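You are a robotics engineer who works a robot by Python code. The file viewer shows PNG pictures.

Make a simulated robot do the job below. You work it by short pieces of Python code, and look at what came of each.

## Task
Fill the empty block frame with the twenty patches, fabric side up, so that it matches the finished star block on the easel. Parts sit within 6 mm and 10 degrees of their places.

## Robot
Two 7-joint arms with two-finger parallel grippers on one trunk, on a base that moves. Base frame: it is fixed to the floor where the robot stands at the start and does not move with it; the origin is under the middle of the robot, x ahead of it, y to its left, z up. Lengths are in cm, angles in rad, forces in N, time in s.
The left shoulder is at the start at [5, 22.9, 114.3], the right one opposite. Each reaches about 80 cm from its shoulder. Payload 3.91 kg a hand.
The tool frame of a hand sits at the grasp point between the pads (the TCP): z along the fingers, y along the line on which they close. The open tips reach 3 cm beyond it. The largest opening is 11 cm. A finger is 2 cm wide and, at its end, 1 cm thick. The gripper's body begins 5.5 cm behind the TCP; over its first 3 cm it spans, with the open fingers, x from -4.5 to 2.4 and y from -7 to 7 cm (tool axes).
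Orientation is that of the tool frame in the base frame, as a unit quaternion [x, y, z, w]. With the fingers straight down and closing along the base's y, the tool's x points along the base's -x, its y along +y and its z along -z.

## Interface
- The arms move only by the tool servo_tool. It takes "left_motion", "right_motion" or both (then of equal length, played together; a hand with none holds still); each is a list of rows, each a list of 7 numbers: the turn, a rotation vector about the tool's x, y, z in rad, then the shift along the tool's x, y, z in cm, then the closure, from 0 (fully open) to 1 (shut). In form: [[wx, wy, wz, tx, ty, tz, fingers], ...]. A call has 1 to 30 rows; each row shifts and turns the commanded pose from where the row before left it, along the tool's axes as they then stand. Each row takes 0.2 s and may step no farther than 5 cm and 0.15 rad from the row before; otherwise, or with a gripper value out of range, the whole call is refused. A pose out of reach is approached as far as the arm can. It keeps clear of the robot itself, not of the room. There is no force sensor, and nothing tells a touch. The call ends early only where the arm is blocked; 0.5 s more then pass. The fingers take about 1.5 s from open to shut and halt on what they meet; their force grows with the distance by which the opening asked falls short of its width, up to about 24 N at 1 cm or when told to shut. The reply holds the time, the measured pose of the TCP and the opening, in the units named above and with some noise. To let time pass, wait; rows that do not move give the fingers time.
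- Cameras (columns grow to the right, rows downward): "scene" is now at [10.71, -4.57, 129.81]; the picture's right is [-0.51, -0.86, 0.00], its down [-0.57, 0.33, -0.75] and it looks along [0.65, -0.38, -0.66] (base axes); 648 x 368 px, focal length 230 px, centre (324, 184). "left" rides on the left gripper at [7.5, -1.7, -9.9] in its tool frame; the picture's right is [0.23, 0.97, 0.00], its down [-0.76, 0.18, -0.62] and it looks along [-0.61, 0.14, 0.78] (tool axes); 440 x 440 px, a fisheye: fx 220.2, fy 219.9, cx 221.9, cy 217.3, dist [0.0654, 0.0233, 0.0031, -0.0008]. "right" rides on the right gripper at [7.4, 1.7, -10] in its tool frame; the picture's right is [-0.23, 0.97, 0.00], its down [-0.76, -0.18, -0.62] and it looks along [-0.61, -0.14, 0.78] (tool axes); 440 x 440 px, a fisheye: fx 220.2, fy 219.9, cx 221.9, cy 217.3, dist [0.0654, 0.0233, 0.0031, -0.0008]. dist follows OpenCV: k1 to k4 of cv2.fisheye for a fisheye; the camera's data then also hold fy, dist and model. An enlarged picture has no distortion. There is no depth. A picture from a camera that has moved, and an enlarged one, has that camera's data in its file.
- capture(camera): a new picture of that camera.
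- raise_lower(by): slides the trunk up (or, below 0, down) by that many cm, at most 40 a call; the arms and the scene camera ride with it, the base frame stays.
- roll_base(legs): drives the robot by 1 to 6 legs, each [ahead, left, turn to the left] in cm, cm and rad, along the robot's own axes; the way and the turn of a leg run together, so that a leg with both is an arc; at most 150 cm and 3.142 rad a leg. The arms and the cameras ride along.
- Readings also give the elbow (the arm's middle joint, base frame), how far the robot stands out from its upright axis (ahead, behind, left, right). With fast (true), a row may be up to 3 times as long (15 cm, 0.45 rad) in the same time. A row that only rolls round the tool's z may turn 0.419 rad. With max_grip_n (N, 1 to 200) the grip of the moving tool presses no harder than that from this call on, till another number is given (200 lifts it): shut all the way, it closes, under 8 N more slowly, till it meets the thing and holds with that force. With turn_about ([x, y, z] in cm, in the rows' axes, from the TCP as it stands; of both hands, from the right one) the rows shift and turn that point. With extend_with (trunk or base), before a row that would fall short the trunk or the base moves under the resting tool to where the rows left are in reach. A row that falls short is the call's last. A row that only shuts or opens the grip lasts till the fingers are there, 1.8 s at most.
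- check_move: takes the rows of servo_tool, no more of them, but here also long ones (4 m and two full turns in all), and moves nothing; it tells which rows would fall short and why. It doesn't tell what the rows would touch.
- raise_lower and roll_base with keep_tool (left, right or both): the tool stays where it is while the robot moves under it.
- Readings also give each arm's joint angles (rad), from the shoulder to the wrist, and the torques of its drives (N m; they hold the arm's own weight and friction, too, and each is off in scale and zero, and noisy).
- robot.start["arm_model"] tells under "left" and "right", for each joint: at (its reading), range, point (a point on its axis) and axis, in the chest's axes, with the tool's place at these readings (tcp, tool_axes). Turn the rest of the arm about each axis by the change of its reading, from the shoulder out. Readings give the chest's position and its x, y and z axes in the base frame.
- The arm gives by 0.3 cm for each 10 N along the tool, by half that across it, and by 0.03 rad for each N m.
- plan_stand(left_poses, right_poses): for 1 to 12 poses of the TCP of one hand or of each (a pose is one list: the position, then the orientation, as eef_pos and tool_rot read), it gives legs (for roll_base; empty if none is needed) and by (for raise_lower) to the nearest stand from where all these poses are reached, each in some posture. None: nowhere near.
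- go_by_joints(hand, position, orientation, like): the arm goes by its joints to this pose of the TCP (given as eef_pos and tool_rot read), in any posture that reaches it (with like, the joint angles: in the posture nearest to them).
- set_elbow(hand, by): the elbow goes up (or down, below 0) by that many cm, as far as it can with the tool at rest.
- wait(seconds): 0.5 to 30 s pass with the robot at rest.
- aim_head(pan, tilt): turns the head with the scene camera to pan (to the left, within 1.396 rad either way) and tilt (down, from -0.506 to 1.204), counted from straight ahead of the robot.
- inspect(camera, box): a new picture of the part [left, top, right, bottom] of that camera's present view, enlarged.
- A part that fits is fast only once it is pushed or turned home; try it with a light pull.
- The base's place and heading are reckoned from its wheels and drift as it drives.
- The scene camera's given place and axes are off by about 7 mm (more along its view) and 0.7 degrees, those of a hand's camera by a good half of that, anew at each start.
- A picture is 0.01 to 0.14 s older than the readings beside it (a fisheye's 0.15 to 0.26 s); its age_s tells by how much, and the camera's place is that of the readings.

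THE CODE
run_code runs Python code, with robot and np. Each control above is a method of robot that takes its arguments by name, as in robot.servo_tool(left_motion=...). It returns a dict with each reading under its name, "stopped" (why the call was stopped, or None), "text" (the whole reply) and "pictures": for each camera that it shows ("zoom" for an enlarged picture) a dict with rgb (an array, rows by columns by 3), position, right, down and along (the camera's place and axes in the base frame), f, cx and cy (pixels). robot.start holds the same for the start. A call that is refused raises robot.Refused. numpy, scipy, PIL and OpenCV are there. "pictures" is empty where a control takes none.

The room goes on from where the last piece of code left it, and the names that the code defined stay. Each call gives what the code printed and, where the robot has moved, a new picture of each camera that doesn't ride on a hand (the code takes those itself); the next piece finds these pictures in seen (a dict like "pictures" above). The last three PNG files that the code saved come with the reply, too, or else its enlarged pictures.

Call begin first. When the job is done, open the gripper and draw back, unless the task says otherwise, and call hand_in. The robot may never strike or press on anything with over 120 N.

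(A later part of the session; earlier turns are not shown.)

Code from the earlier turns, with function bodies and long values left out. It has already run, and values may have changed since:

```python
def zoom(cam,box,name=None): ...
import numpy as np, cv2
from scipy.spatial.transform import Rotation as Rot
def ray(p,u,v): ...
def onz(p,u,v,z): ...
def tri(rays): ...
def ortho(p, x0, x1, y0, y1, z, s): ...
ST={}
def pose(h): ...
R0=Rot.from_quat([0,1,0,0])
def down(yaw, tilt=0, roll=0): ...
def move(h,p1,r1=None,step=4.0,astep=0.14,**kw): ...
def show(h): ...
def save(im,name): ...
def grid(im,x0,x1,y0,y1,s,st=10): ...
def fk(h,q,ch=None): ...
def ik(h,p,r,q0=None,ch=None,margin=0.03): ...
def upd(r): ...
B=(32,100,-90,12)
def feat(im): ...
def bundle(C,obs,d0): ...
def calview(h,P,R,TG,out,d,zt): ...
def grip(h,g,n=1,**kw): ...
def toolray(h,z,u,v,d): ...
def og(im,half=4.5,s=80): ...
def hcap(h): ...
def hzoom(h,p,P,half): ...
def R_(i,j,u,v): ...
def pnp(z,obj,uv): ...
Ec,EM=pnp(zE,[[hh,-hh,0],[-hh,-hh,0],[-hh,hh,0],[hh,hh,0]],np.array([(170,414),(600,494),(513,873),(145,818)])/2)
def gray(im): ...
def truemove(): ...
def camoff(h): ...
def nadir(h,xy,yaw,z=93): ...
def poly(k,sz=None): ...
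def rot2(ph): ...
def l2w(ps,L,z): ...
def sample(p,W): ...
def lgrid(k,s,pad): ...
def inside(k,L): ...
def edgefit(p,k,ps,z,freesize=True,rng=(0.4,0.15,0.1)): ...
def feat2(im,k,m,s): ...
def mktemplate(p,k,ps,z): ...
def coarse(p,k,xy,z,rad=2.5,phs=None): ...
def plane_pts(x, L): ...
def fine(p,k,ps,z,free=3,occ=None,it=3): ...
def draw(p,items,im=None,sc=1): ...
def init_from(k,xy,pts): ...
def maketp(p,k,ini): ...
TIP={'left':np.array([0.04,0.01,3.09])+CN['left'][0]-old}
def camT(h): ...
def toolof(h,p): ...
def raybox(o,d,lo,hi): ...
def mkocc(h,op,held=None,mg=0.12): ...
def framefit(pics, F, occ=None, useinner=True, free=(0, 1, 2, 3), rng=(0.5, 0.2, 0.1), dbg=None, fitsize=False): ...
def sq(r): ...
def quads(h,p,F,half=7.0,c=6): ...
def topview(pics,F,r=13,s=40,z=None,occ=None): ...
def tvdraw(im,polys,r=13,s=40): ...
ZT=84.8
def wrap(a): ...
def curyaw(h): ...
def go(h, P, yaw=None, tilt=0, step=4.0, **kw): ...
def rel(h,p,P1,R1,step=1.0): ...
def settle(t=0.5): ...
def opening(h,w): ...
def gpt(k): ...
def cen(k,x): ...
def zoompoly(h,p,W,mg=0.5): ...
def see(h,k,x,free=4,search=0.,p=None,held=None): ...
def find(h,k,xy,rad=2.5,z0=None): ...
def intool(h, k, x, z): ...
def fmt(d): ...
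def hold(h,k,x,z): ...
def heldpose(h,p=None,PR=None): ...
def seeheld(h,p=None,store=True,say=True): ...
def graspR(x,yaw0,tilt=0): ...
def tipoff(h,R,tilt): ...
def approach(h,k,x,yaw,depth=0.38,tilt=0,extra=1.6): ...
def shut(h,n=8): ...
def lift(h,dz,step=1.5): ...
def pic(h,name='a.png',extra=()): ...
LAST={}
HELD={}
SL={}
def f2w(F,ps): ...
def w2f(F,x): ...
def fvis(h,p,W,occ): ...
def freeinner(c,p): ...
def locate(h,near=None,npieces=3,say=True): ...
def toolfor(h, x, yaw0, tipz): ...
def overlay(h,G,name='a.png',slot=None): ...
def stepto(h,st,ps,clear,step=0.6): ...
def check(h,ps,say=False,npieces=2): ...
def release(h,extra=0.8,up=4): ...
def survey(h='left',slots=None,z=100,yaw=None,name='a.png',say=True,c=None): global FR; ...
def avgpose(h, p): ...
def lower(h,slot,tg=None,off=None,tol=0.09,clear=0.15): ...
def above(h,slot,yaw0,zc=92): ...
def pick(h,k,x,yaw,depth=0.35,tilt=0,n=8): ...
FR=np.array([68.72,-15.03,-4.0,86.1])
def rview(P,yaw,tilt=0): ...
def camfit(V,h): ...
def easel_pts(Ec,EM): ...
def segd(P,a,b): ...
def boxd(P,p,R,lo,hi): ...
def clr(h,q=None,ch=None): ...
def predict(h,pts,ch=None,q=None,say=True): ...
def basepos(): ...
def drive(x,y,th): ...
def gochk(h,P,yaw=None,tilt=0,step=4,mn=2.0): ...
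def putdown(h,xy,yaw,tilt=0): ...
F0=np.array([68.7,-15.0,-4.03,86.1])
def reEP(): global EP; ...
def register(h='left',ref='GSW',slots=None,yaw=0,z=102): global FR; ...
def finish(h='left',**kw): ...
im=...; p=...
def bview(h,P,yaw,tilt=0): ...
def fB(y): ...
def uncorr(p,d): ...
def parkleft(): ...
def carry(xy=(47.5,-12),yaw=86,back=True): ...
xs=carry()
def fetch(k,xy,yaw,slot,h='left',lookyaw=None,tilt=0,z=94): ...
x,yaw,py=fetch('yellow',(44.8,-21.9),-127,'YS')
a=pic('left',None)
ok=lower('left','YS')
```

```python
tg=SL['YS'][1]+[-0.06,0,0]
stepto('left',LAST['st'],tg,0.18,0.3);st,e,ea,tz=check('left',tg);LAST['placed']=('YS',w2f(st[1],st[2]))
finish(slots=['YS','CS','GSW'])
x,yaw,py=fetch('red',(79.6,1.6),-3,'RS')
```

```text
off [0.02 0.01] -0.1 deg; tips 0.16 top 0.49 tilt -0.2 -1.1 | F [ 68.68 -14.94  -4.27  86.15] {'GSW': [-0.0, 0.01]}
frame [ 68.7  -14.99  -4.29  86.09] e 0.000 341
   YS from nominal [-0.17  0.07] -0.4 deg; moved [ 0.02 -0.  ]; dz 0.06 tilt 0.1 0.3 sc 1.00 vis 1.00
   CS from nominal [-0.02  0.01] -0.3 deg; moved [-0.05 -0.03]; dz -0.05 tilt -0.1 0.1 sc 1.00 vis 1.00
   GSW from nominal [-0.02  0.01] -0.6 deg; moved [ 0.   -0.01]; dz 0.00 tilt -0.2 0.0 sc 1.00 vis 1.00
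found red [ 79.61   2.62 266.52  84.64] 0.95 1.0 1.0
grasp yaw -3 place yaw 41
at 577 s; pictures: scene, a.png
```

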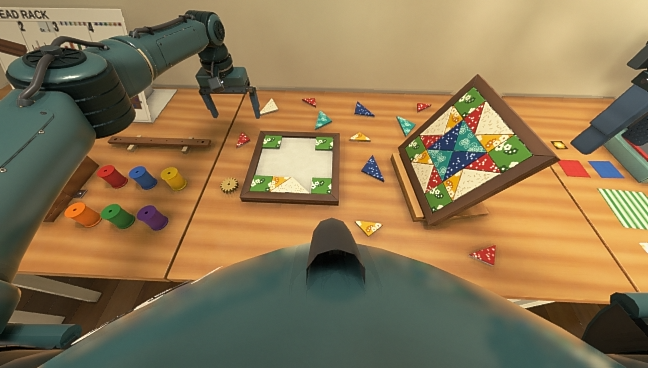

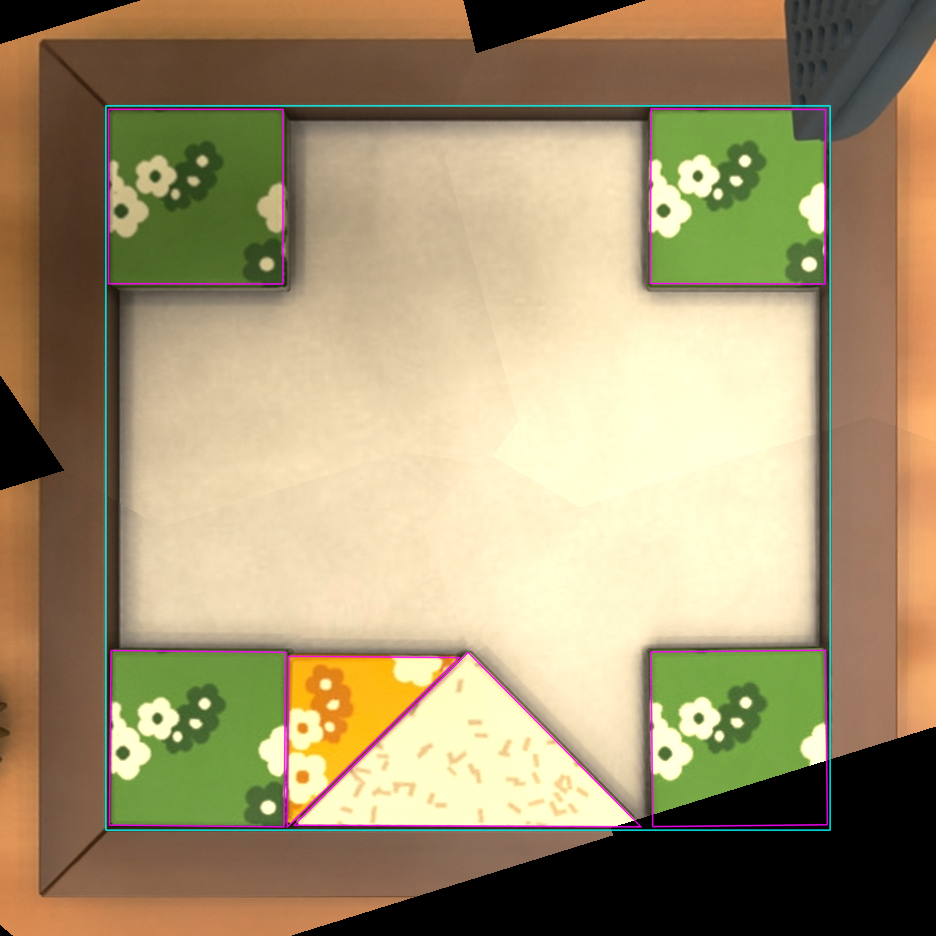

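```python
def doplace(k,x,yaw,py,slot,nb=(),tilt=0,**kw):
    pick('left',k,x,yaw,tilt=tilt)
    above('left',slot,py);show('left')
    ok=lower('left',slot,**kw);print('lined up:',ok);overlay('left',LAST['F'],'b.png')
    if ok: finish(slots=[slot,*nb])
    return ok
doplace('red',x,yaw,py,'RS',['CS','GSE','YS'])
```

```text
to go [ 0.11  0.1  -1.28] deg 0.4 sc 1.00 z 84.64
  to go [-0.05 -0.06 -0.69] deg 0.6 sc 1.00 z 84.65
  to go [ 0.    0.06 -0.08] deg 0.4 sc 1.00 z 84.71
  to go [-0.03 -0.09  0.04] deg 0.2 sc 1.00 z 84.54
  held x 0.02 y -0.03 depth 0.39 ang -90.02 ta 0.35 tb -0.11 sc 1.00 1.00 open 3.34
  held x 0.01 y -0.04 depth 0.38 ang -90.00 ta 0.37 tb -0.10 sc 1.00 1.00 open 3.34
left [ 62.28 -18.1   91.1 ] ypr [40.8 -0.1 -0.3] open 3.34 q [1.566, 0.363, -1.841, 1.613, 1.552, -1.297, 1.991]
  held x 0.01 y -0.03 depth 0.38 ang -90.01 ta 0.26 tb -0.05 sc 1.00 1.00 open 3.34
  frame [ 68.59 -15.06  -4.18  86.03] e 0.001 [(0, 2, 57, 0.0), (0, 3, 87, -0.001), (1, 3, 29, -0.002)]
    GSE [ 0.01 -0.    0.01 -0.03]
  off [-0.15  0.1 ] -0.1 deg; tips 1.83 top 2.20 tilt 0.6 -0.0 | F [ 68.59 -15.06  -4.18  86.03] {'GSE': [0.01, -0.0]}
  off [-0.05  0.12] -0.1 deg; tips 0.93 top 1.30 tilt 0.5 -0.0 | F [ 68.75 -15.11  -4.18  86.02] {'GSE': [0.0, 0.0]}
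  off [0. 0.] -0.1 deg; tips 0.82 top 1.22 tilt -0.3 0.0 | F [ 68.66 -14.98  -4.03  86.13] {'GSE': [0.01, 0.0]}
  off [-0.03 -0.15] 0.4 deg; tips 0.26 top 0.66 tilt 0.2 -0.4 | F [ 68.7  -15.01  -4.21  86.1 ] {'GSE': [0.01, -0.0]}
  off [0.04 0.06] -0.1 deg; tips 0.18 top 0.54 tilt 0.5 -0.0 | F [ 68.73 -15.04  -4.11  86.16] {'GSE': [0.01, 0.01]}
lined up: True
frame [ 68.7  -15.11  -4.09  86.07] e 0.001 345
   RS from nominal [-0.07 -0.06] -0.2 deg; moved [ 0.04 -0.04]; dz 0.05 tilt -0.3 -0.0 sc 1.00 vis 0.98
   CS from nominal [-0.02  0.01] -0.3 deg; moved [-0.    0.01]; dz -0.05 tilt -0.1 0.1 sc 1.00 vis 1.00
   GSE from nominal [ 0.   -0.03] 0.6 deg; moved [0.01 0.01]; dz 0.06 tilt -0.2 0.6 sc 1.00 vis 0.75
   YS from nominal [-0.17  0.08] -0.4 deg; moved [-0.  0.]; dz 0.06 tilt 0.1 0.2 sc 1.00 vis 1.00
at 604 s; pictures: scene, b.png, a.png
```

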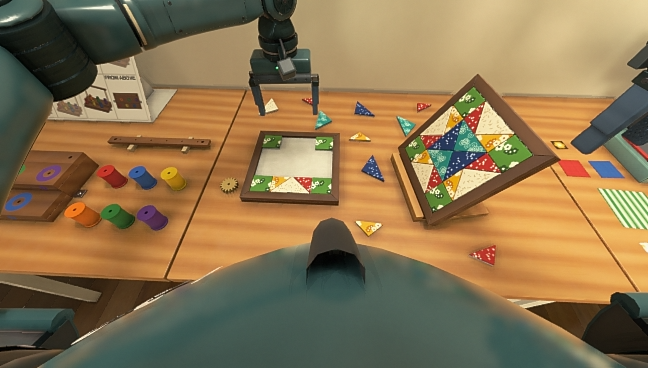

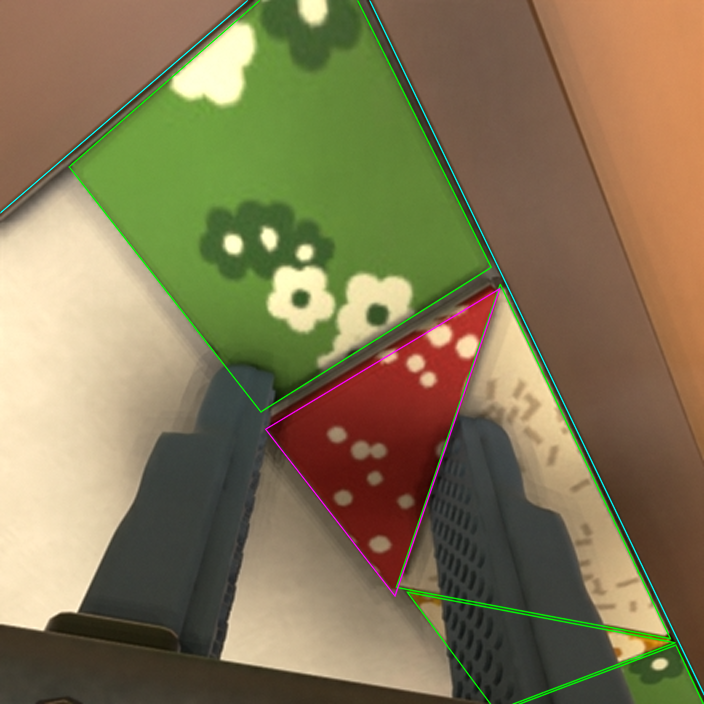

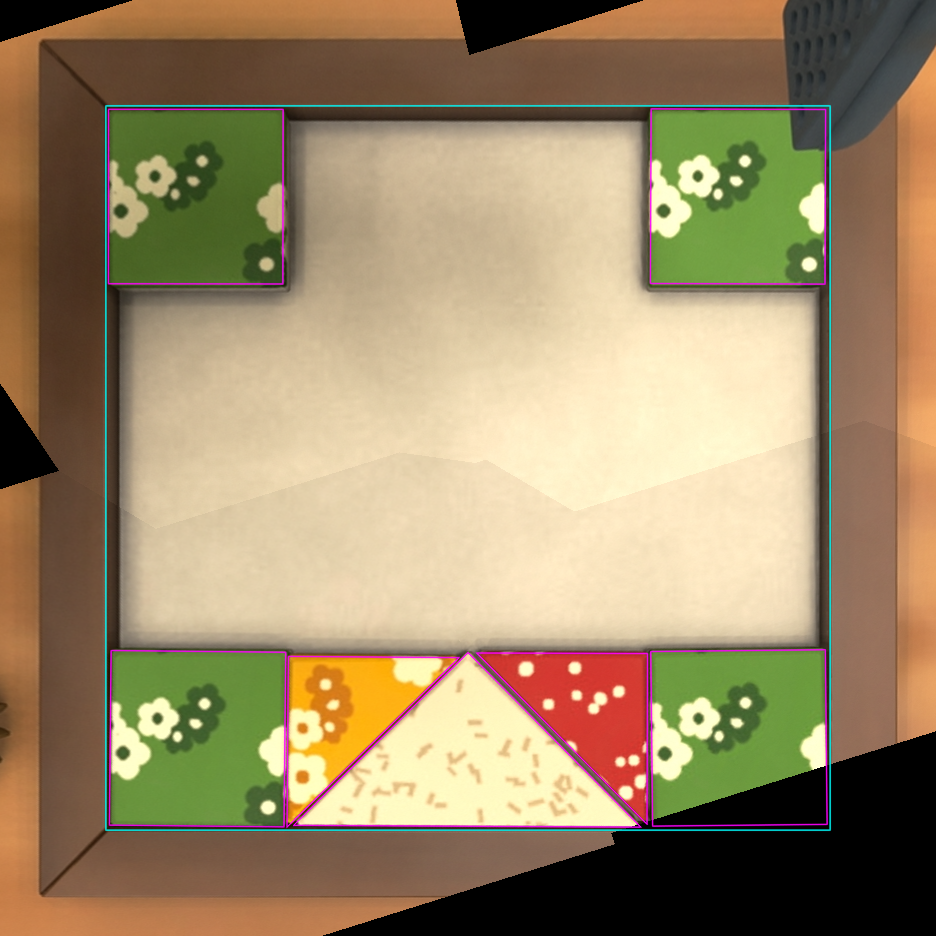

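```python
parkleft()
drive(19,-46,-0.03)
b=basepos()
go('left',[b[0]+27,b[1]+42,112],-50);go('left',[b[0]+22,b[1]+42,110],-85,tilt=-20);settle();show('left')
pG=hcap('left');save(cv2.resize(pG['rgb'],None,fx=2,fy=2,interpolation=cv2.INTER_CUBIC),'a.png')
print(pG['position'])
```

```text
base [ 1.874e+01 -4.691e+01 -3.200e-02] chest z 118.62
left [ 40.84  -4.86 109.97] ypr [-85.  -20.4  -0.1] open 11.0 q [1.672, 2.087, -1.302, 2.196, 2.098, -1.785, -1.227]
[ 38.59527502   4.25564157 116.66999565]
at 614 s; pictures: scene, a.png
```

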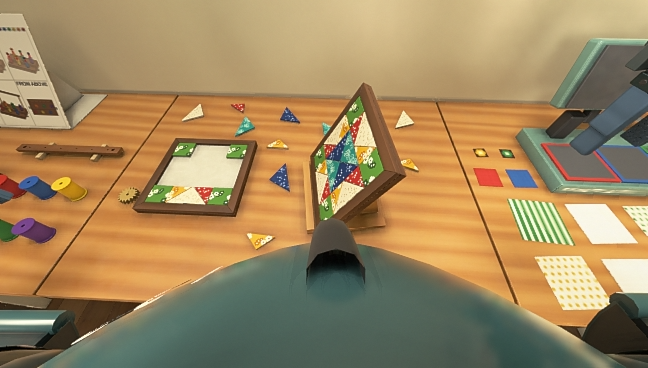

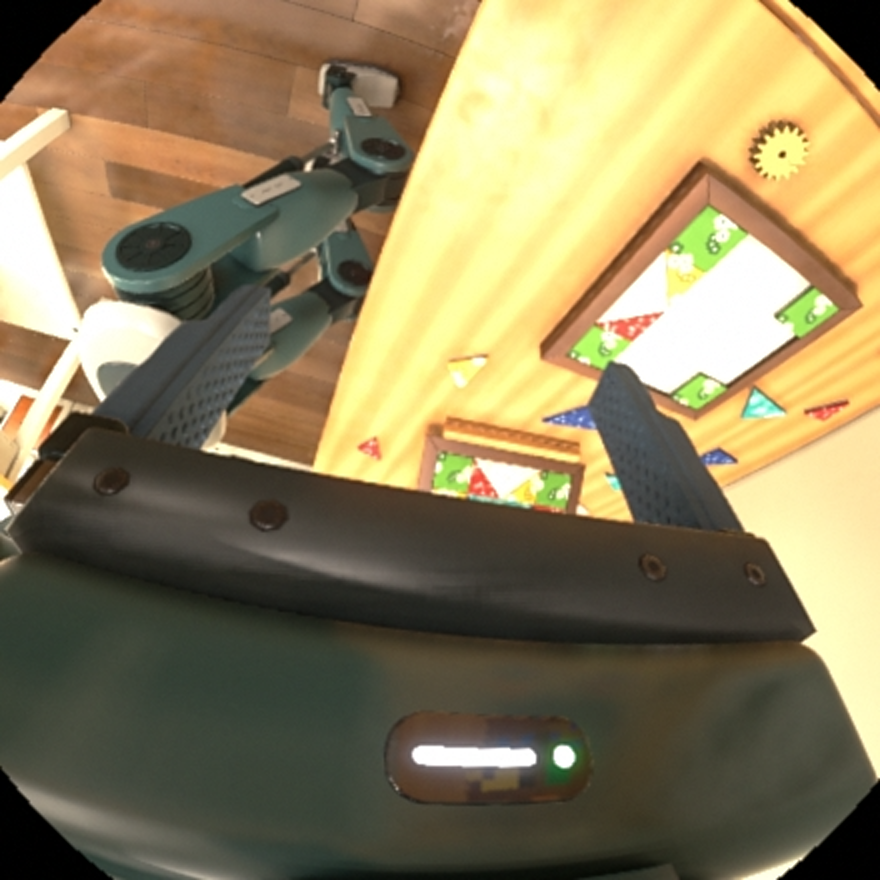

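```python
go('left',[b[0]+30,b[1]+42,110],-40);go('left',[b[0]+36,b[1]+40,110],0)
drive(23,-49,0.2);show('right');print(clr('right'))
opening('right',11.05)
print(gochk('right',[70,-78,112],10),gochk('right',[84,-71,100],10));settle();show('right')
p=hcap('right')
B=(60,100,-86,-44);im,_=ortho(p,*B,ZT,20);save(grid(im,*B,20,5),'a.png')
xa=find('right','cream',(80.5,-63.3));xb=find('right','cream',(87.5,-74))
```

```text
STOPPED: stopped in leg 2: the robot was blocked (the scanner: something stands in the base's way); the commanded pose is now the measured one
!! stopped in leg 2: the robot was blocked (the scanner: something stands in the base's way); the commanded pose is now the measured one
base [ 23.03  -48.53    0.061] chest z 119.31
Traceback (most recent call last):
  File "code60", line 3, in <module>
    drive(23,-49,0.2);show('right');print(clr('right'))
    ~~~~~^^^^^^^^^^^^
  File "code48", line 11, in drive
    if r.get('stopped') or ST['short']: raise RuntimeError('base stopped')
                                        ^^^^^^^^^^^^^^^^^^^^^^^^^^^^^^^^^^
RuntimeError: base stopped
at 622 s; pictures: scene
```

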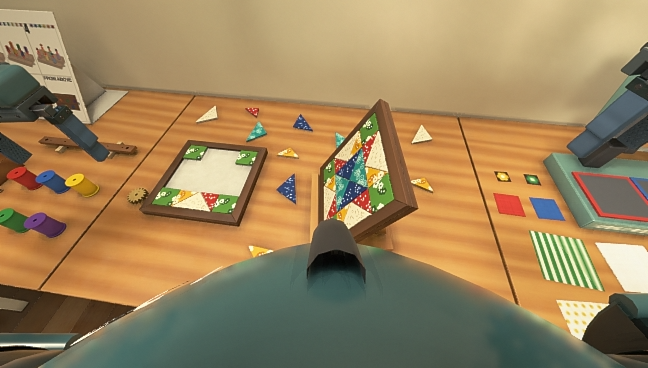

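```python
upd(robot.raise_lower(by=-3))
show('right');print(clr('right'))
opening('right',11.05)
print(gochk('right',[70,-78,110],5),gochk('right',[83,-71,100],5));settle();show('right')
p=hcap('right')
B=(60,100,-86,-44);im,_=ortho(p,*B,ZT,20);save(grid(im,*B,20,5),'a.png')
xa=find('right','cream',(80.5,-63.3));xb=find('right','cream',(87.5,-74))
```

```text
right [ 55.37 -78.76 113.85] ypr [15.2 -0.   0.2] open 6.05 q [1.97, 1.358, -1.372, 2.187, 2.011, -1.986, 0.73]
{'upper': 19.6, 'fore': 28.0, 'wrist': 21.2, 'body': 17.9, 'cam': 22.1, 'fing': 15.3}
14.9 7.6
right [ 83.16 -70.75  99.83] ypr [ 4.9 -0.3 -0. ] open 10.96 q [1.632, 0.611, -1.593, 1.14, 1.609, -1.6, 0.501]
found cream [ 82.76 -64.63  99.89  84.9 ] 0.89 1.0 1.0
found cream [ 90.68 -72.75 242.15  84.88] 0.76 0.99 1.0
at 627 s; pictures: scene, a.png
```

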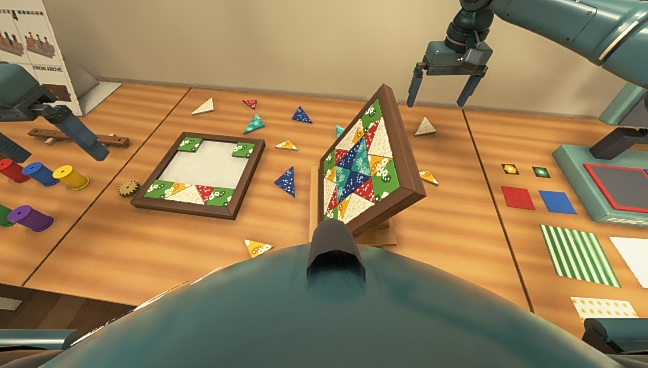

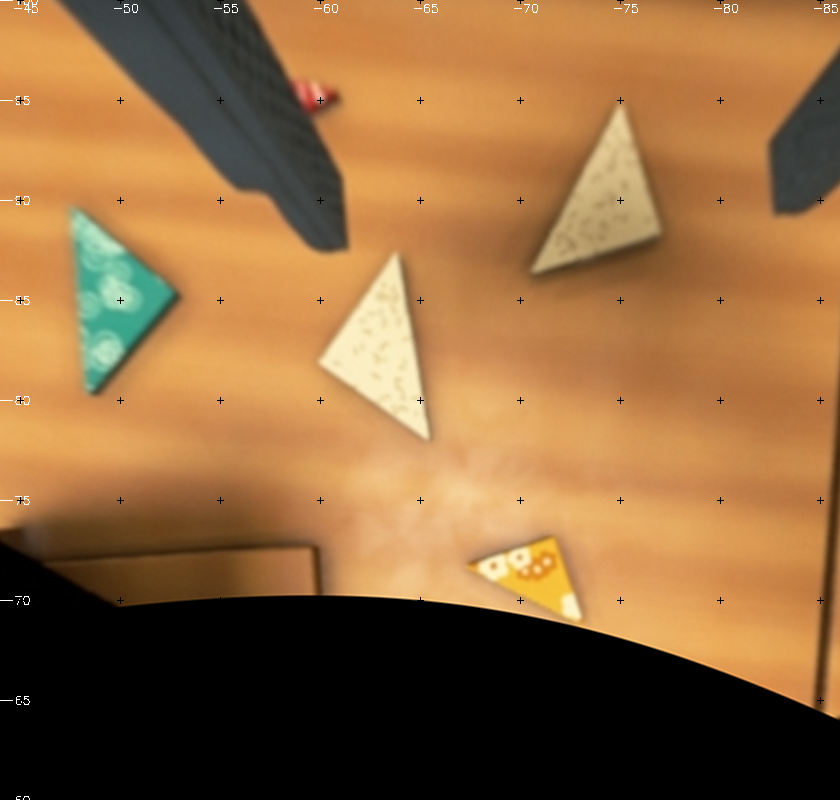

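```python
predict('right',[([82.35,-62.3,94],10),([82.35,-62.3,87.5],10),([82.35,-62.3,94],100),([82.35,-62.3,94],190),([82.35,-62.3,87.5],190)]);
predict('right',[([89.6,-74.9,94],-28),([89.6,-74.9,87.5],-28),([89.0,-74.6,94],-28,-12),([89,-74.6,87.5],-28,-12)]);
predict('right',[([71.3,-70.7,94],70),([71.3,-70.7,87.5],70)]);
```

```text
[ 82.4 -62.3  94. ] 10 [] err 0.0 [ 1.54  0.45 -1.62  1.13  1.57 -1.5   0.57] elbow [ 59. -81. 115.] {'upper': 13.7, 'fore': 5.7, 'wrist': 3.5, 'body': 3.6, 'cam': 1.3, 'fing': 6.6}
[ 82.4 -62.3  87.5] 10 [] err 0.0 [ 1.43  0.42 -1.65  1.07  1.53 -1.39  0.55] elbow [ 59. -80. 112.] {'upper': 12.5, 'fore': 2.9, 'wrist': 3.5, 'body': 4.2, 'cam': 2.3, 'fing': 7.3}
[ 82.4 -62.3  94. ] 100 [] err 0.0 [ 1.54  0.45 -1.62  1.13  1.57 -1.5  -1.01] elbow [ 59. -81. 115.] {'upper': 13.7, 'fore': 5.7, 'wrist': 3.5, 'body': 1.5, 'cam': 8.2, 'fing': 7.0}
[ 82.4 -62.3  94. ] 190 [] err 0.0 [ 1.54  0.45 -1.62  1.13  1.57 -1.5  -2.58] elbow [ 59. -81. 115.] {'upper': 13.7, 'fore': 5.7, 'wrist': 3.5, 'body': 2.1, 'cam': 8.9, 'fing': 6.6}
[ 82.4 -62.3  87.5] 190 [] err 0.0 [ 1.43  0.42 -1.65  1.07  1.53 -1.39 -2.6 ] elbow [ 59. -80. 112.] {'upper': 12.5, 'fore': 2.9, 'wrist': 3.5, 'body': 3.1, 'cam': 9.0, 'fing': 7.3}
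[ 89.6 -74.9  94. ] -28 [] err 0.0 [ 1.53  0.35 -1.61  0.46  1.6  -1.51  0.66] elbow [ 60. -78. 115.] {'upper': 12.1, 'fore': 14.8, 'wrist': 17.3, 'body': 18.3, 'cam': 10.9, 'fing': 20.9}
[ 89.6 -74.9  87.5] -28 [] err 0.0 [ 1.41  0.25 -1.6   0.26  1.6  -1.41  0.56] elbow [ 60. -75. 111.] {'upper': 9.4, 'fore': 11.6, 'wrist': 17.3, 'body': 19.6, 'cam': 11.1, 'fing': 20.2}
[ 89.  -74.6  94. ] -28 [-12] err 0.0 [ 1.54  0.55 -1.64  0.94  1.43 -1.36  0.97] elbow [ 58. -84. 115.] {'upper': 15.1, 'fore': 13.9, 'wrist': 14.0, 'body': 15.5, 'cam': 7.6, 'fing': 19.7}
[ 89.  -74.6  87.5] -28 [-12] err 0.0 [ 1.43  0.52 -1.66  0.88  1.41 -1.24  0.96] elbow [ 58. -83. 112.] {'upper': 14.0, 'fore': 12.4, 'wrist': 13.0, 'body': 17.2, 'cam': 8.9, 'fing': 19.5}
[ 71.3 -70.7  94. ] 70 [] err 0.0 [ 1.55  0.91 -1.65  1.76  1.54 -1.48 -0.31] elbow [ 51. -93. 116.] {'upper': 18.6, 'fore': 9.1, 'wrist': 7.2, 'body': 5.6, 'cam': 12.6, 'fing': 9.0}
[ 71.3 -70.7  87.5] 70 [] err 0.0 [ 1.44  0.89 -1.7   1.72  1.45 -1.35 -0.31] elbow [ 52. -93. 113.] {'upper': 18.2, 'fore': 7.2, 'wrist': 7.2, 'body': 7.9, 'cam': 12.8, 'fing': 7.3}
at 627 s; pictures: none, as the robot has not moved
```

```python
print(gochk('right',[88,-74,95],-28,-12));settle()
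pick('right','cream',xb,-28,depth=0.62,tilt=-12);print(clr('right'));show('right')
pic('right','a.png');
```

```text
6.7
  to go [-0.12  0.13 -1.65] deg 0.5 sc 0.99 z 84.75
  to go [-0.07  0.07 -0.99] deg 0.2 sc 0.99 z 84.68
  to go [ 0.08  0.07 -0.15] deg 0.2 sc 0.99 z 84.82
  to go [-0.04 -0.06 -0.04] deg 0.6 sc 0.99 z 84.85
  held x -0.11 y -0.02 depth 0.31 ang -90.24 ta -0.06 tb -11.36 sc 0.97 1.00 open 4.77
  held x -0.11 y -0.02 depth 0.32 ang -90.24 ta -0.08 tb -11.38 sc 0.97 1.00 open 4.77
{'upper': 14.4, 'fore': 12.5, 'wrist': 12.9, 'body': 16.4, 'cam': 7.8, 'fing': 19.5}
right [ 88.64 -74.35  89.43] ypr [-28.3 -11.6   0.1] open 4.77 q [1.468, 0.536, -1.66, 0.923, 1.415, -1.29, 0.983]
at 643 s; pictures: scene, a.png
```

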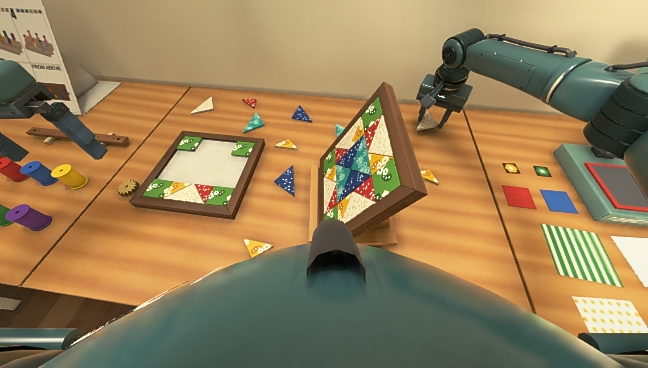

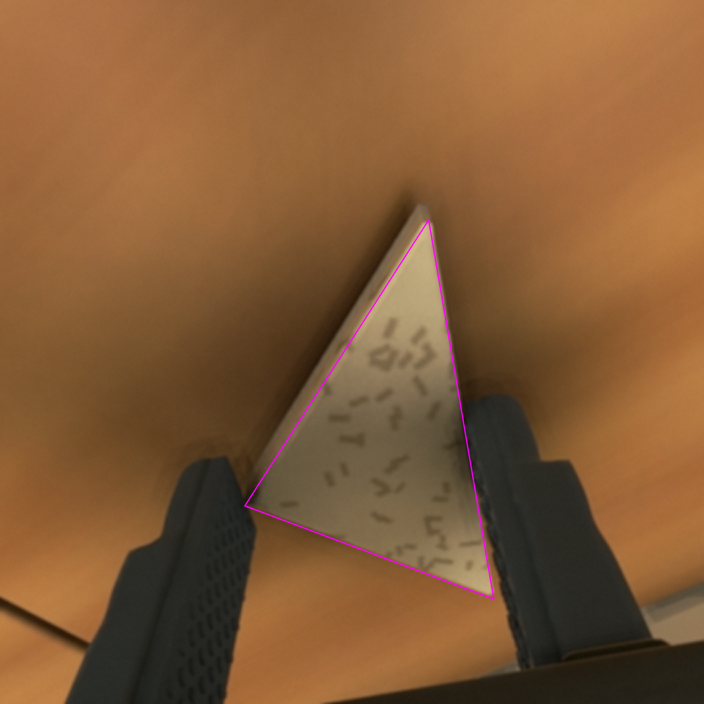

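```python
def carry(xy=(47.5,-12),yaw=86,tilt=0,via=None,back=True):
    P=pose('right')[0];b=basepos()
    if via is None: print(gochk('right',[P[0]-1,min(P[1],-73),P[2]+8],tilt=tilt,step=3))
    else:
        for Pv,yv in via: print(gochk('right',Pv,yv,tilt,step=3))
    print(gochk('right',[b[0]+36,min(P[1],-75),114],25,tilt,step=3))
    if ST['chest position'][2]<118: upd(robot.raise_lower(by=119.3-ST['chest position'][2]))
    print(gochk('right',[b[0]+35,b[1]-27,117],30,tilt,step=3))
    drive(16,-22,-0.025);seeheld('right')
    print(gochk('right',[48,-30,117],60,tilt),gochk('right',[xy[0],xy[1]-1,108],yaw,tilt))
    x=putdown('right',xy,yaw,tilt)
    if back: print(gochk('right',[47,-14,110],70),gochk('right',[48,-30,117],45),gochk('right',[46,-55,117],10))
    return x
xs=carry(tilt=-11.5)
register(slots=[])
x,yaw,py=fetch('cream',cen('cream',xs)[:2],-94,'CE')
```

```text
7.4
8.5
13.9
base [ 1.642e+01 -2.368e+01 -1.800e-02] chest z 119.41
  held x -2.60 y -0.70 depth -3.15 ang -83.67 ta -14.83 tb 33.95 sc 0.24 0.35 open 1.51
Traceback (most recent call last):
  File "code64", line 15, in <module>
    xs=carry(tilt=-11.5)
  File "code64", line 10, in carry
    drive(16,-22,-0.025);seeheld('right')
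                         ~~~~~~~^^^^^^^^^
RuntimeError: held piece not matched
at 653 s; pictures: scene, 1501_zoom.png
```

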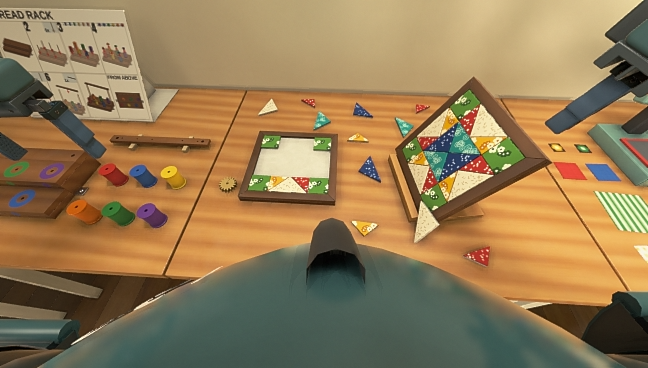

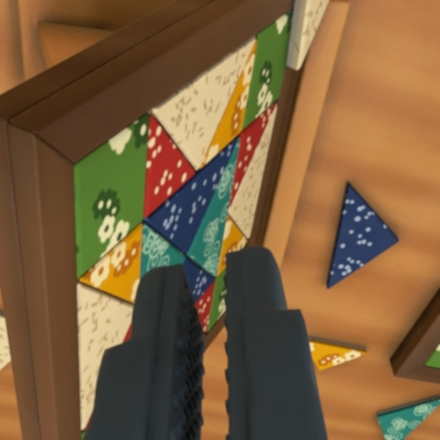

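```python
HELD['right']=None
settle(2);print(ST['right_opening']);opening('right',11.05)
z=zoom('scene',[370,165,500,275],'a.png')
p=hcap('right');save(cv2.resize(p['rgb'],None,fx=2,fy=2,interpolation=cv2.INTER_CUBIC),'b.png');show('right')
```

```text
0.09
right [ 48.96 -53.05 117.07] ypr [ 25.7 -11.8   0. ] open 10.99 q [1.99, 1.337, -1.395, 2.222, 1.927, -1.78, 0.489]
at 656 s; pictures: scene, a.png, b.png
```

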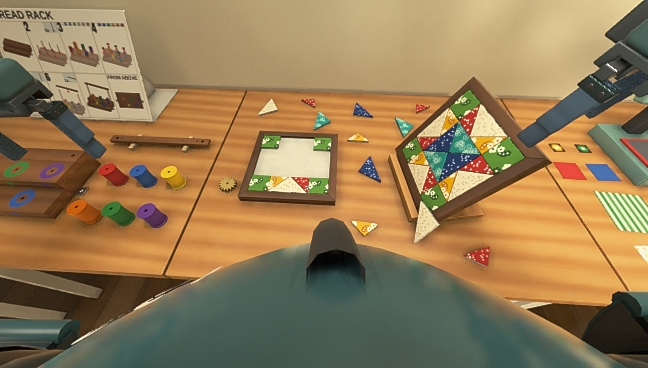

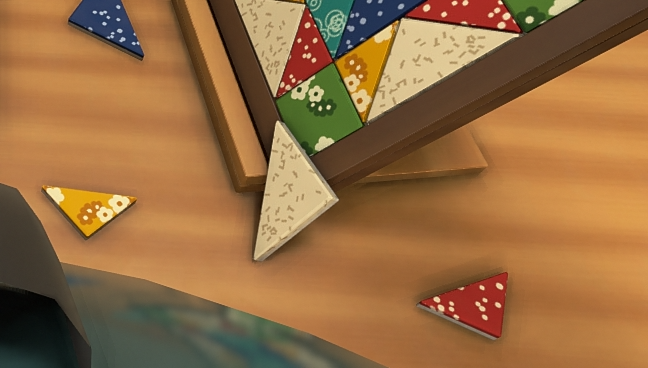

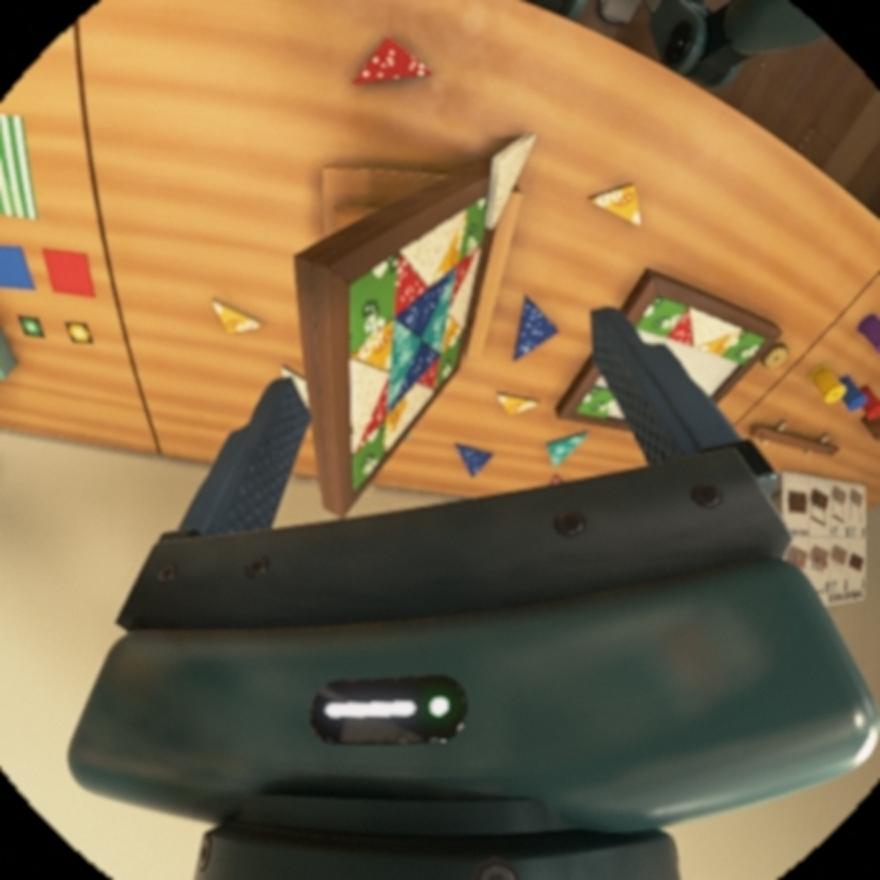

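```python
print(gochk('right',[44,-60,118],10))
register(slots=[])
print(gochk('left',[50,-22,100],-90,-10),gochk('left',[48,-33,95],-90,-35));settle();show('left')
p=hcap('left');pL=p
zL=hzoom('left',p,[49,-45,88],8.0);save(cv2.resize(zL['rgb'],None,fx=2,fy=2,interpolation=cv2.INTER_CUBIC),'a.png')
save(cv2.resize(p['rgb'],None,fx=2,fy=2,interpolation=cv2.INTER_CUBIC),'b.png')
```

```text
7.8
found green [ 62.03  -7.37 355.18  86.13] 0.97 1.0 1.0
frame shift [ 0.27 -0.31] -0.17
frame [ 68.94 -15.41  -4.33  86.09] e 0.000 340
22.4 10.3
left [ 47.9  -33.08  94.67] ypr [-89.8 -35.1   0.1] open 11.0 q [1.052, 0.349, -1.407, 2.047, 1.08, -1.152, 0.07]
at 667 s; pictures: scene, a.png, b.png
```

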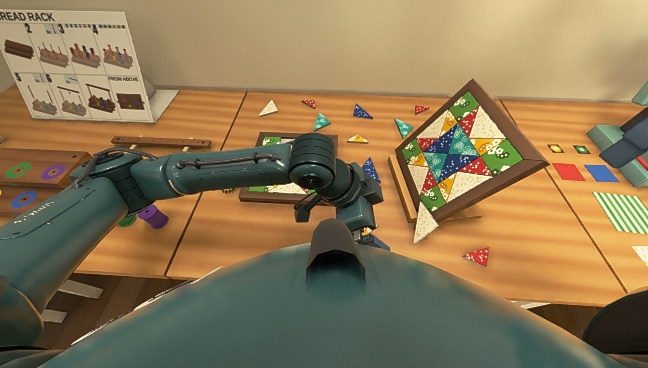

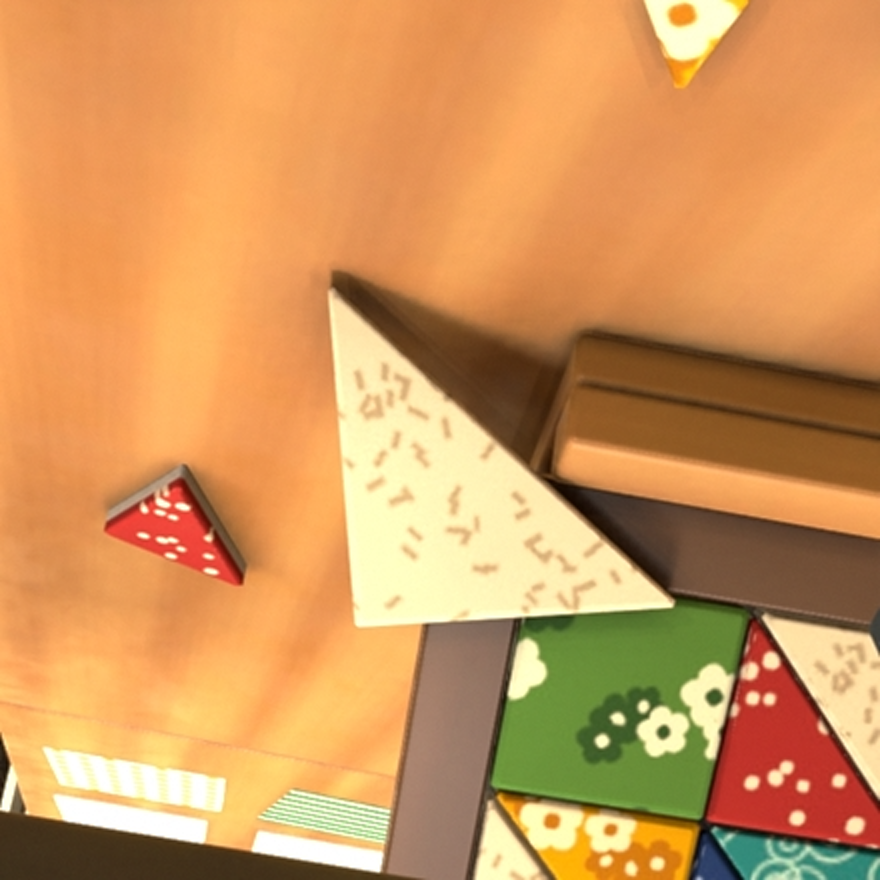

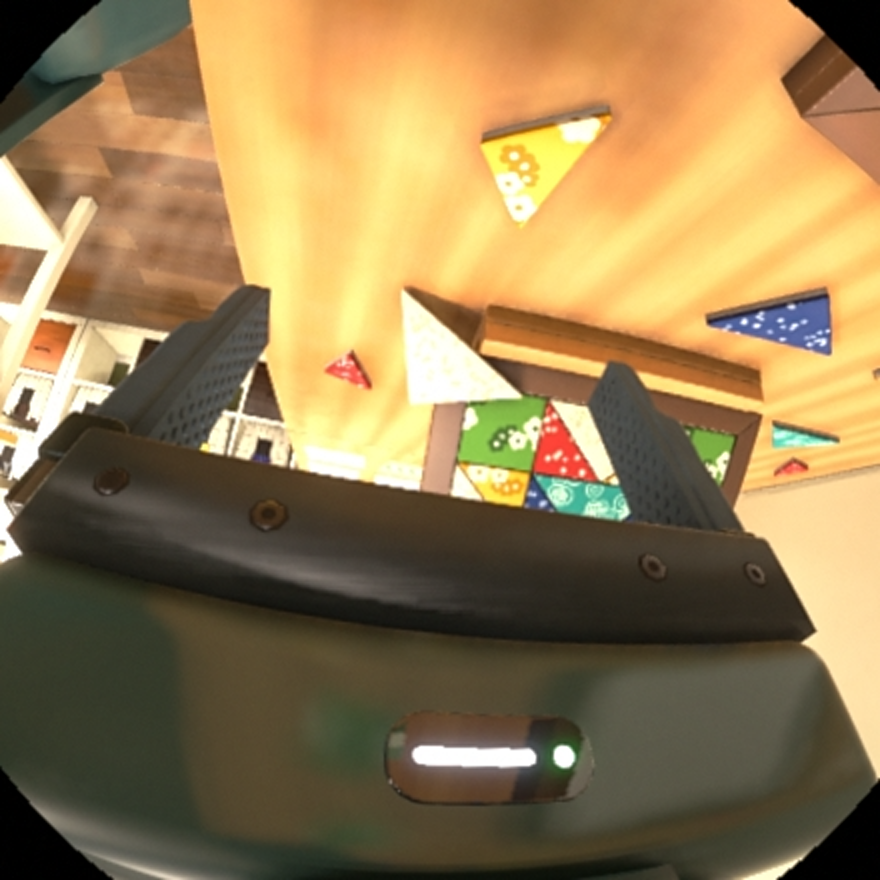

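```python
def reframe(p,O,M):
    q=dict(p);q['position']=M.T@(p['position']-O)
    for k in('right','down','along'): q[k]=M.T@p[k]
    return q
def onplane(p,u,v,O,n):
    o,d=ray(p,u,v);return o+d*((O-o)@n)/(d@n)
# easel plane from the green square of the model
dF=rot2(FR[2]-F0[2]);Ec2=np.r_[dF@(Ec[:2]-F0[:2])+FR[:2],Ec[2]];EM2=EM.copy();EM2[:2]=dF@EM[:2]
zq=reframe(zL,Ec2,EM2)
g=onz(zq,610/2,705/2,0);ps,sc=coarse(zq,'green',g[:2],0,1.5);xg,sc2,fr=fine(zq,'green',ps,0,6);print('model green',xg.round(3),sc,sc2)
c=[onz(zq,u/2,v/2,0.8)[:2] for u,v in[(356,628),(330,288),(678,603)]];o=(c[1]+c[2])/2;d=c[0]-o
xl,sc,fr=fine(zq,'cream',np.r_[o,np.degrees(np.arctan2(d[1],d[0]))],0.8,6,it=4);print('cream',xl.round(3),sc)
Wl=plane_pts(xl,poly('cream'))@EM2.T+Ec2;print(Wl.round(2))
O=Wl[1:].mean(0);a=Wl[0]-O;a/=np.linalg.norm(a);b_=Wl[1]-O;b_/=np.linalg.norm(b_);nrm=np.cross(a,b_);print('O',O,'a',a,'b',b_,'n',nrm)
PM=np.c_[a,b_,nrm]
print(gochk('left',[43,-36,92],-60,-40));settle();show('left')
p=hcap('left');zL2=hzoom('left',p,[49.5,-44,87],6.0);save(cv2.resize(zL2['rgb'],None,fx=2,fy=2,interpolation=cv2.INTER_CUBIC),'a.png')
```

```text
model green [ 7.6430e+00 -7.3640e+00  9.0571e+01 -2.4600e-01 -4.1000e-02  3.3000e-02] 0.8345236778259277 0.8673087954521179
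cream [ 1.1130e+01 -1.2329e+01  5.8252e+01  1.0080e+00 -5.9000e-02 -4.8000e-02] 0.9953349828720093
[[ 47.95 -47.11  89.72]
 [ 54.51 -45.78  88.4 ]
 [ 46.11 -43.4   84.28]]
O [ 50.30872621 -44.59442249  86.34144596] a [-0.48840193 -0.52042047  0.70044707] b [ 0.86981775 -0.2466091   0.42731842] n [-0.04964863  0.81796443  0.57311532]
8.7
left [ 42.94 -35.95  92.1 ] ypr [-60.2 -40.1  -0.3] open 11.0 q [0.794, 0.187, -1.517, 2.178, 0.367, -1.393, 0.778]
at 669 s; pictures: scene, a.png
```

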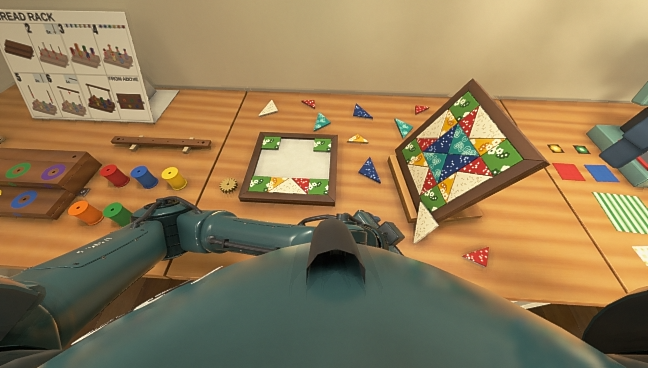

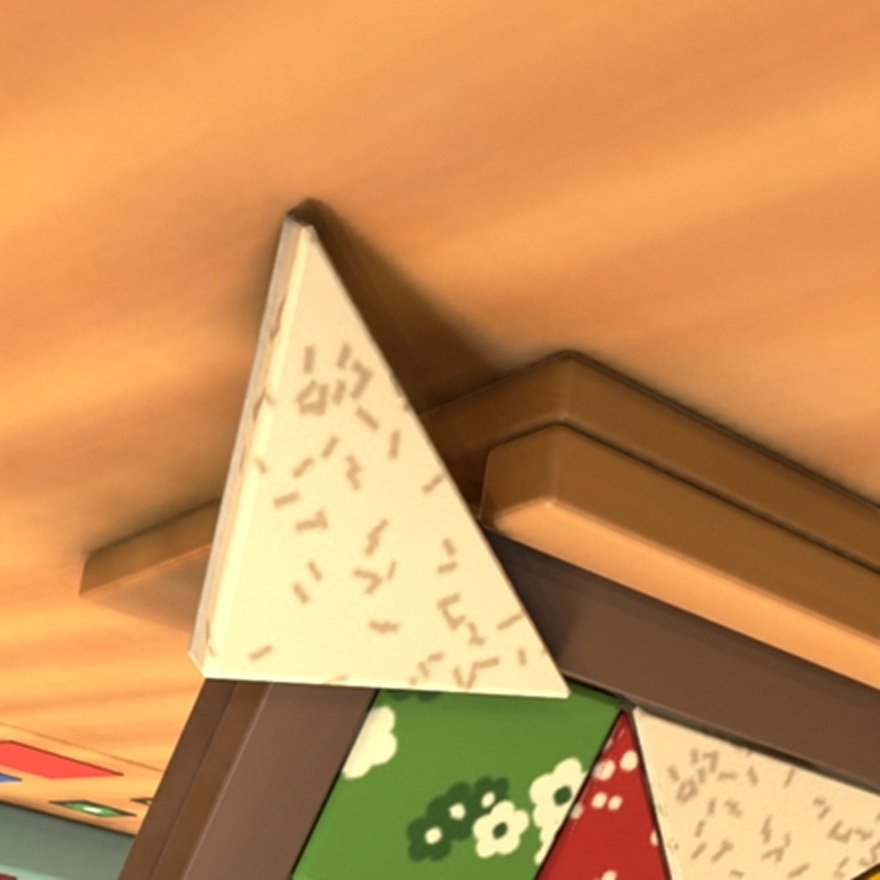

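```python
print(ST['left_elbow'])
for nm,u1,u2 in[('ledge top front',(556,470),(549,499)),('ledge bottom front',(580,385),(560,423)),('base bottom',(586,332),(570,349))]:
    print(nm,tri([ray(zL,u1[0]/2,u1[1]/2),ray(zL2,u2[0]/2,u2[1]/2)]))
def seelean(h,O,PM,half=None):
    p=hcap(h);W=np.c_[poly('cream'),np.zeros(3)]@PM.T+O;z=zoompoly(h,p,W,1.0);zq=reframe(z,O,PM)
    ps,sc=coarse(zq,'cream',poly('cream').mean(0),0,0.8,phs=[-4,0,4])
    x,sc,fr=fine(zq,'cream',ps,0,6,lambda p_,W_:mkocc(h,ST[h+'_opening'])(z,W_@PM.T+O),it=4)
    W=plane_pts(x,poly('cream'))@PM.T+O;O=W[1:].mean(0);a=W[0]-O;a/=np.linalg.norm(a);n=np.cross(a,W[1]-O);n/=np.linalg.norm(n)
    return O,np.c_[a,np.cross(n,a),n],sc,fr,z
O,PM,sc,fr,z=seelean('left',O,PM);print(O,PM[:,2],sc,fr)
def leangrasp(O,PM,shift=0.4,depth=0.5):
    W=np.c_[poly('cream'),np.zeros(3)]@PM.T+O
    yt=(W[1]-W[0])/np.linalg.norm(W[1]-W[0]);zt=-PM[:,2];xt=np.cross(yt,zt);R=Rot.from_matrix(np.c_[xt,yt,zt])
    tipc=(W[0]+W[1])/2-0.06*yt+shift*xt+depth*zt
    return tipc-R.apply(TIP['left']),R
Pg,Rg=leangrasp(O,PM);print(Pg,Rg.as_matrix().round(2),(Rg*R0.inv()).as_euler('ZYX',degrees=True))
for nm,pt in[('finger tip low corner',[1,5.1,3.1]),('finger step',[1.25,5.8,1.3]),('body',[2.4,7,-5.5]),('camera',[11,2,-9]),('camera2',[11,2,-14])]: print(nm,(Pg+Rg.apply(pt)).round(1))
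q,e=ik('left',Pg,Rg);print(q.round(2),e,fk('left',q)[2][[3,5]].round(0),clr('left',q))
```

```text
[43.56, 2.66, 98.16]
ledge top front (array([ 51.06938461, -43.40391424,  86.8305155 ]), [0.31, 0.31])
ledge bottom front (array([ 51.33587773, -43.52718841,  85.17375651]), [0.0, 0.0])
base bottom (array([ 51.33625753, -43.53576621,  83.94733652]), [0.0, 0.0])
[ 50.45492131 -44.59054982  86.35568008] [-0.0455889   0.82239793  0.56708315] 0.9954589605331421 1.0
[ 51.09536743 -44.09372072  90.28747449] [[-0.27  0.96  0.05]
 [ 0.54  0.19 -0.82]
 [-0.8  -0.2  -0.57]] [-63.15708262 -53.06662469 -19.30968382]
finger tip low corner [ 55.9 -45.1  86.7]
finger step [ 56.4 -43.4  87.4]
body [ 56.9 -37.   90.1]
camera [ 49.6 -30.4  86.2]
camera2 [ 49.4 -26.3  89. ]
[ 0.84  0.13 -1.4   1.67  0.94 -0.71  0.14] 0.00044631517911026516 [[ 45.   1.  99.]
 [ 50. -28. 101.]] {'upper': 40.3, 'fore': 15.9, 'wrist': 7.3, 'body': 7.4, 'cam': 9.4, 'fing': 0.2}
at 669 s; pictures: 1533_zoom.png
```

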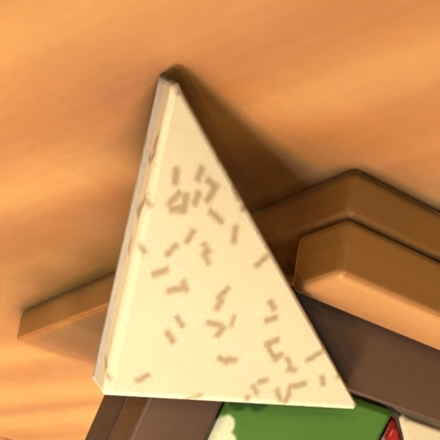

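```python
opening('left',7.9)
Pg,Rg=leangrasp(O,PM,0.25,0.5)
move('left',Pg+PM[:,2]*6+[0,0,1.5],Rg,step=2);settle();show('left')
for back in(3.0,1.3,1.3):
    O,PM,sc,fr,z=seelean('left',O,PM);Pg,Rg=leangrasp(O,PM,0.25,0.5);P0,Rr=toolof('left',z)
    print(O.round(2),round(sc,2),round(fr,2),'to go (tool)',Rr.inv().apply(Pg-P0).round(2))
    assert sc>0.9
    rel('left',z,Pg+PM[:,2]*back,Rg);settle()
O,PM,sc,fr,z=seelean('left',O,PM);Pg,Rg=leangrasp(O,PM,0.25,0.5);P0,Rr=toolof('left',z);print('to go (tool)',Rr.inv().apply(Pg-P0).round(2))
pic('left','a.png');zz=zoom('scene',[350,180,470,260],'b.png')
```

```text
left [ 51.05 -39.08  95.51] ypr [-63.3 -53.1 -19.2] open 7.9 q [0.939, 0.298, -1.374, 1.895, 1.002, -0.773, 0.23]
[ 50.4  -44.74  86.51] 1.0 1.0 to go (tool) [1.29 0.06 7.08]
[ 50.29 -44.61  86.46] 0.99 1.0 to go (tool) [-0.08 -0.07  2.75]
[ 50.44 -44.58  86.48] 0.99 1.0 to go (tool) [0.01 0.03 1.31]
to go (tool) [-0.    0.02  1.32]
at 677 s; pictures: scene, a.png, b.png
```

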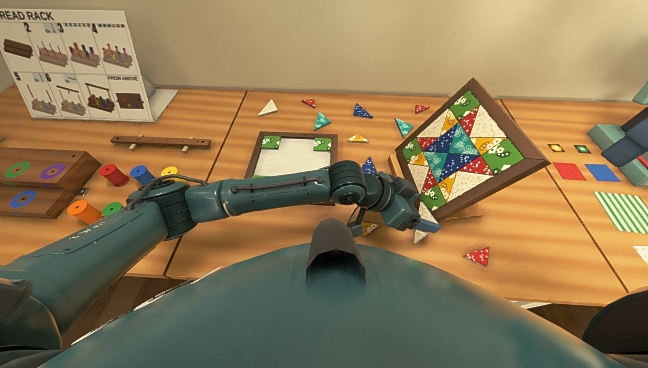

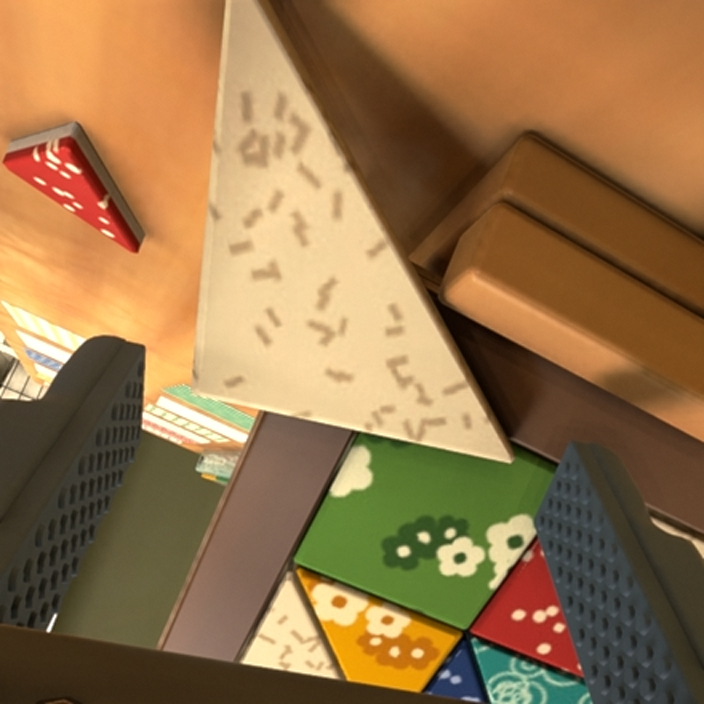

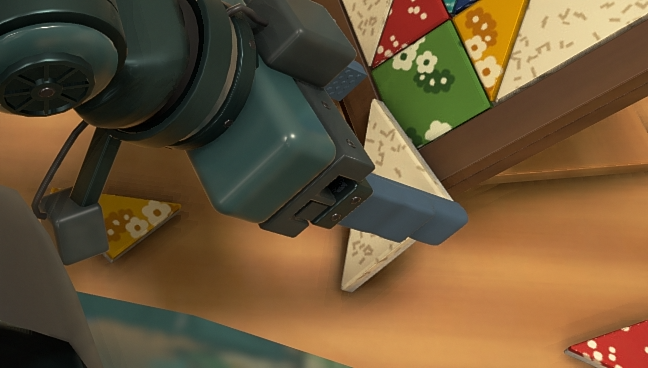

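```python
Pg,Rg=leangrasp(O,PM,0.25,0.58)
rel('left',z,Pg,Rg,0.5);settle()
O,PM,sc,fr,z=seelean('left',O,PM);Pg,Rg=leangrasp(O,PM,0.25,0.58);P0,Rr=toolof('left',z);e=Rr.inv().apply(Pg-P0);print('to go (tool)',e.round(2),sc)
assert abs(e).max()<0.2
grip('left',1.0,max_grip_n=7);settle(0.8);print(ST['left_opening'])
O,PM,sc,fr,z=seelean('left',O,PM);Pg,Rg=leangrasp(O,PM,0.25,0.58);P0,Rr=toolof('left',z);print('after closing',Rr.inv().apply(Pg-P0).round(2),np.degrees((Rr.inv()*Rg).as_rotvec()).round(1),sc)
pic('left','a.png');
```

```text
to go (tool) [-0.05 -0.04 -0.04] 0.9875289797782898
6.74
after closing [-0.04 -0.03 -0.02] [-0.  -0.4 -0.3] 0.9618901014328003
at 681 s; pictures: scene, a.png
```

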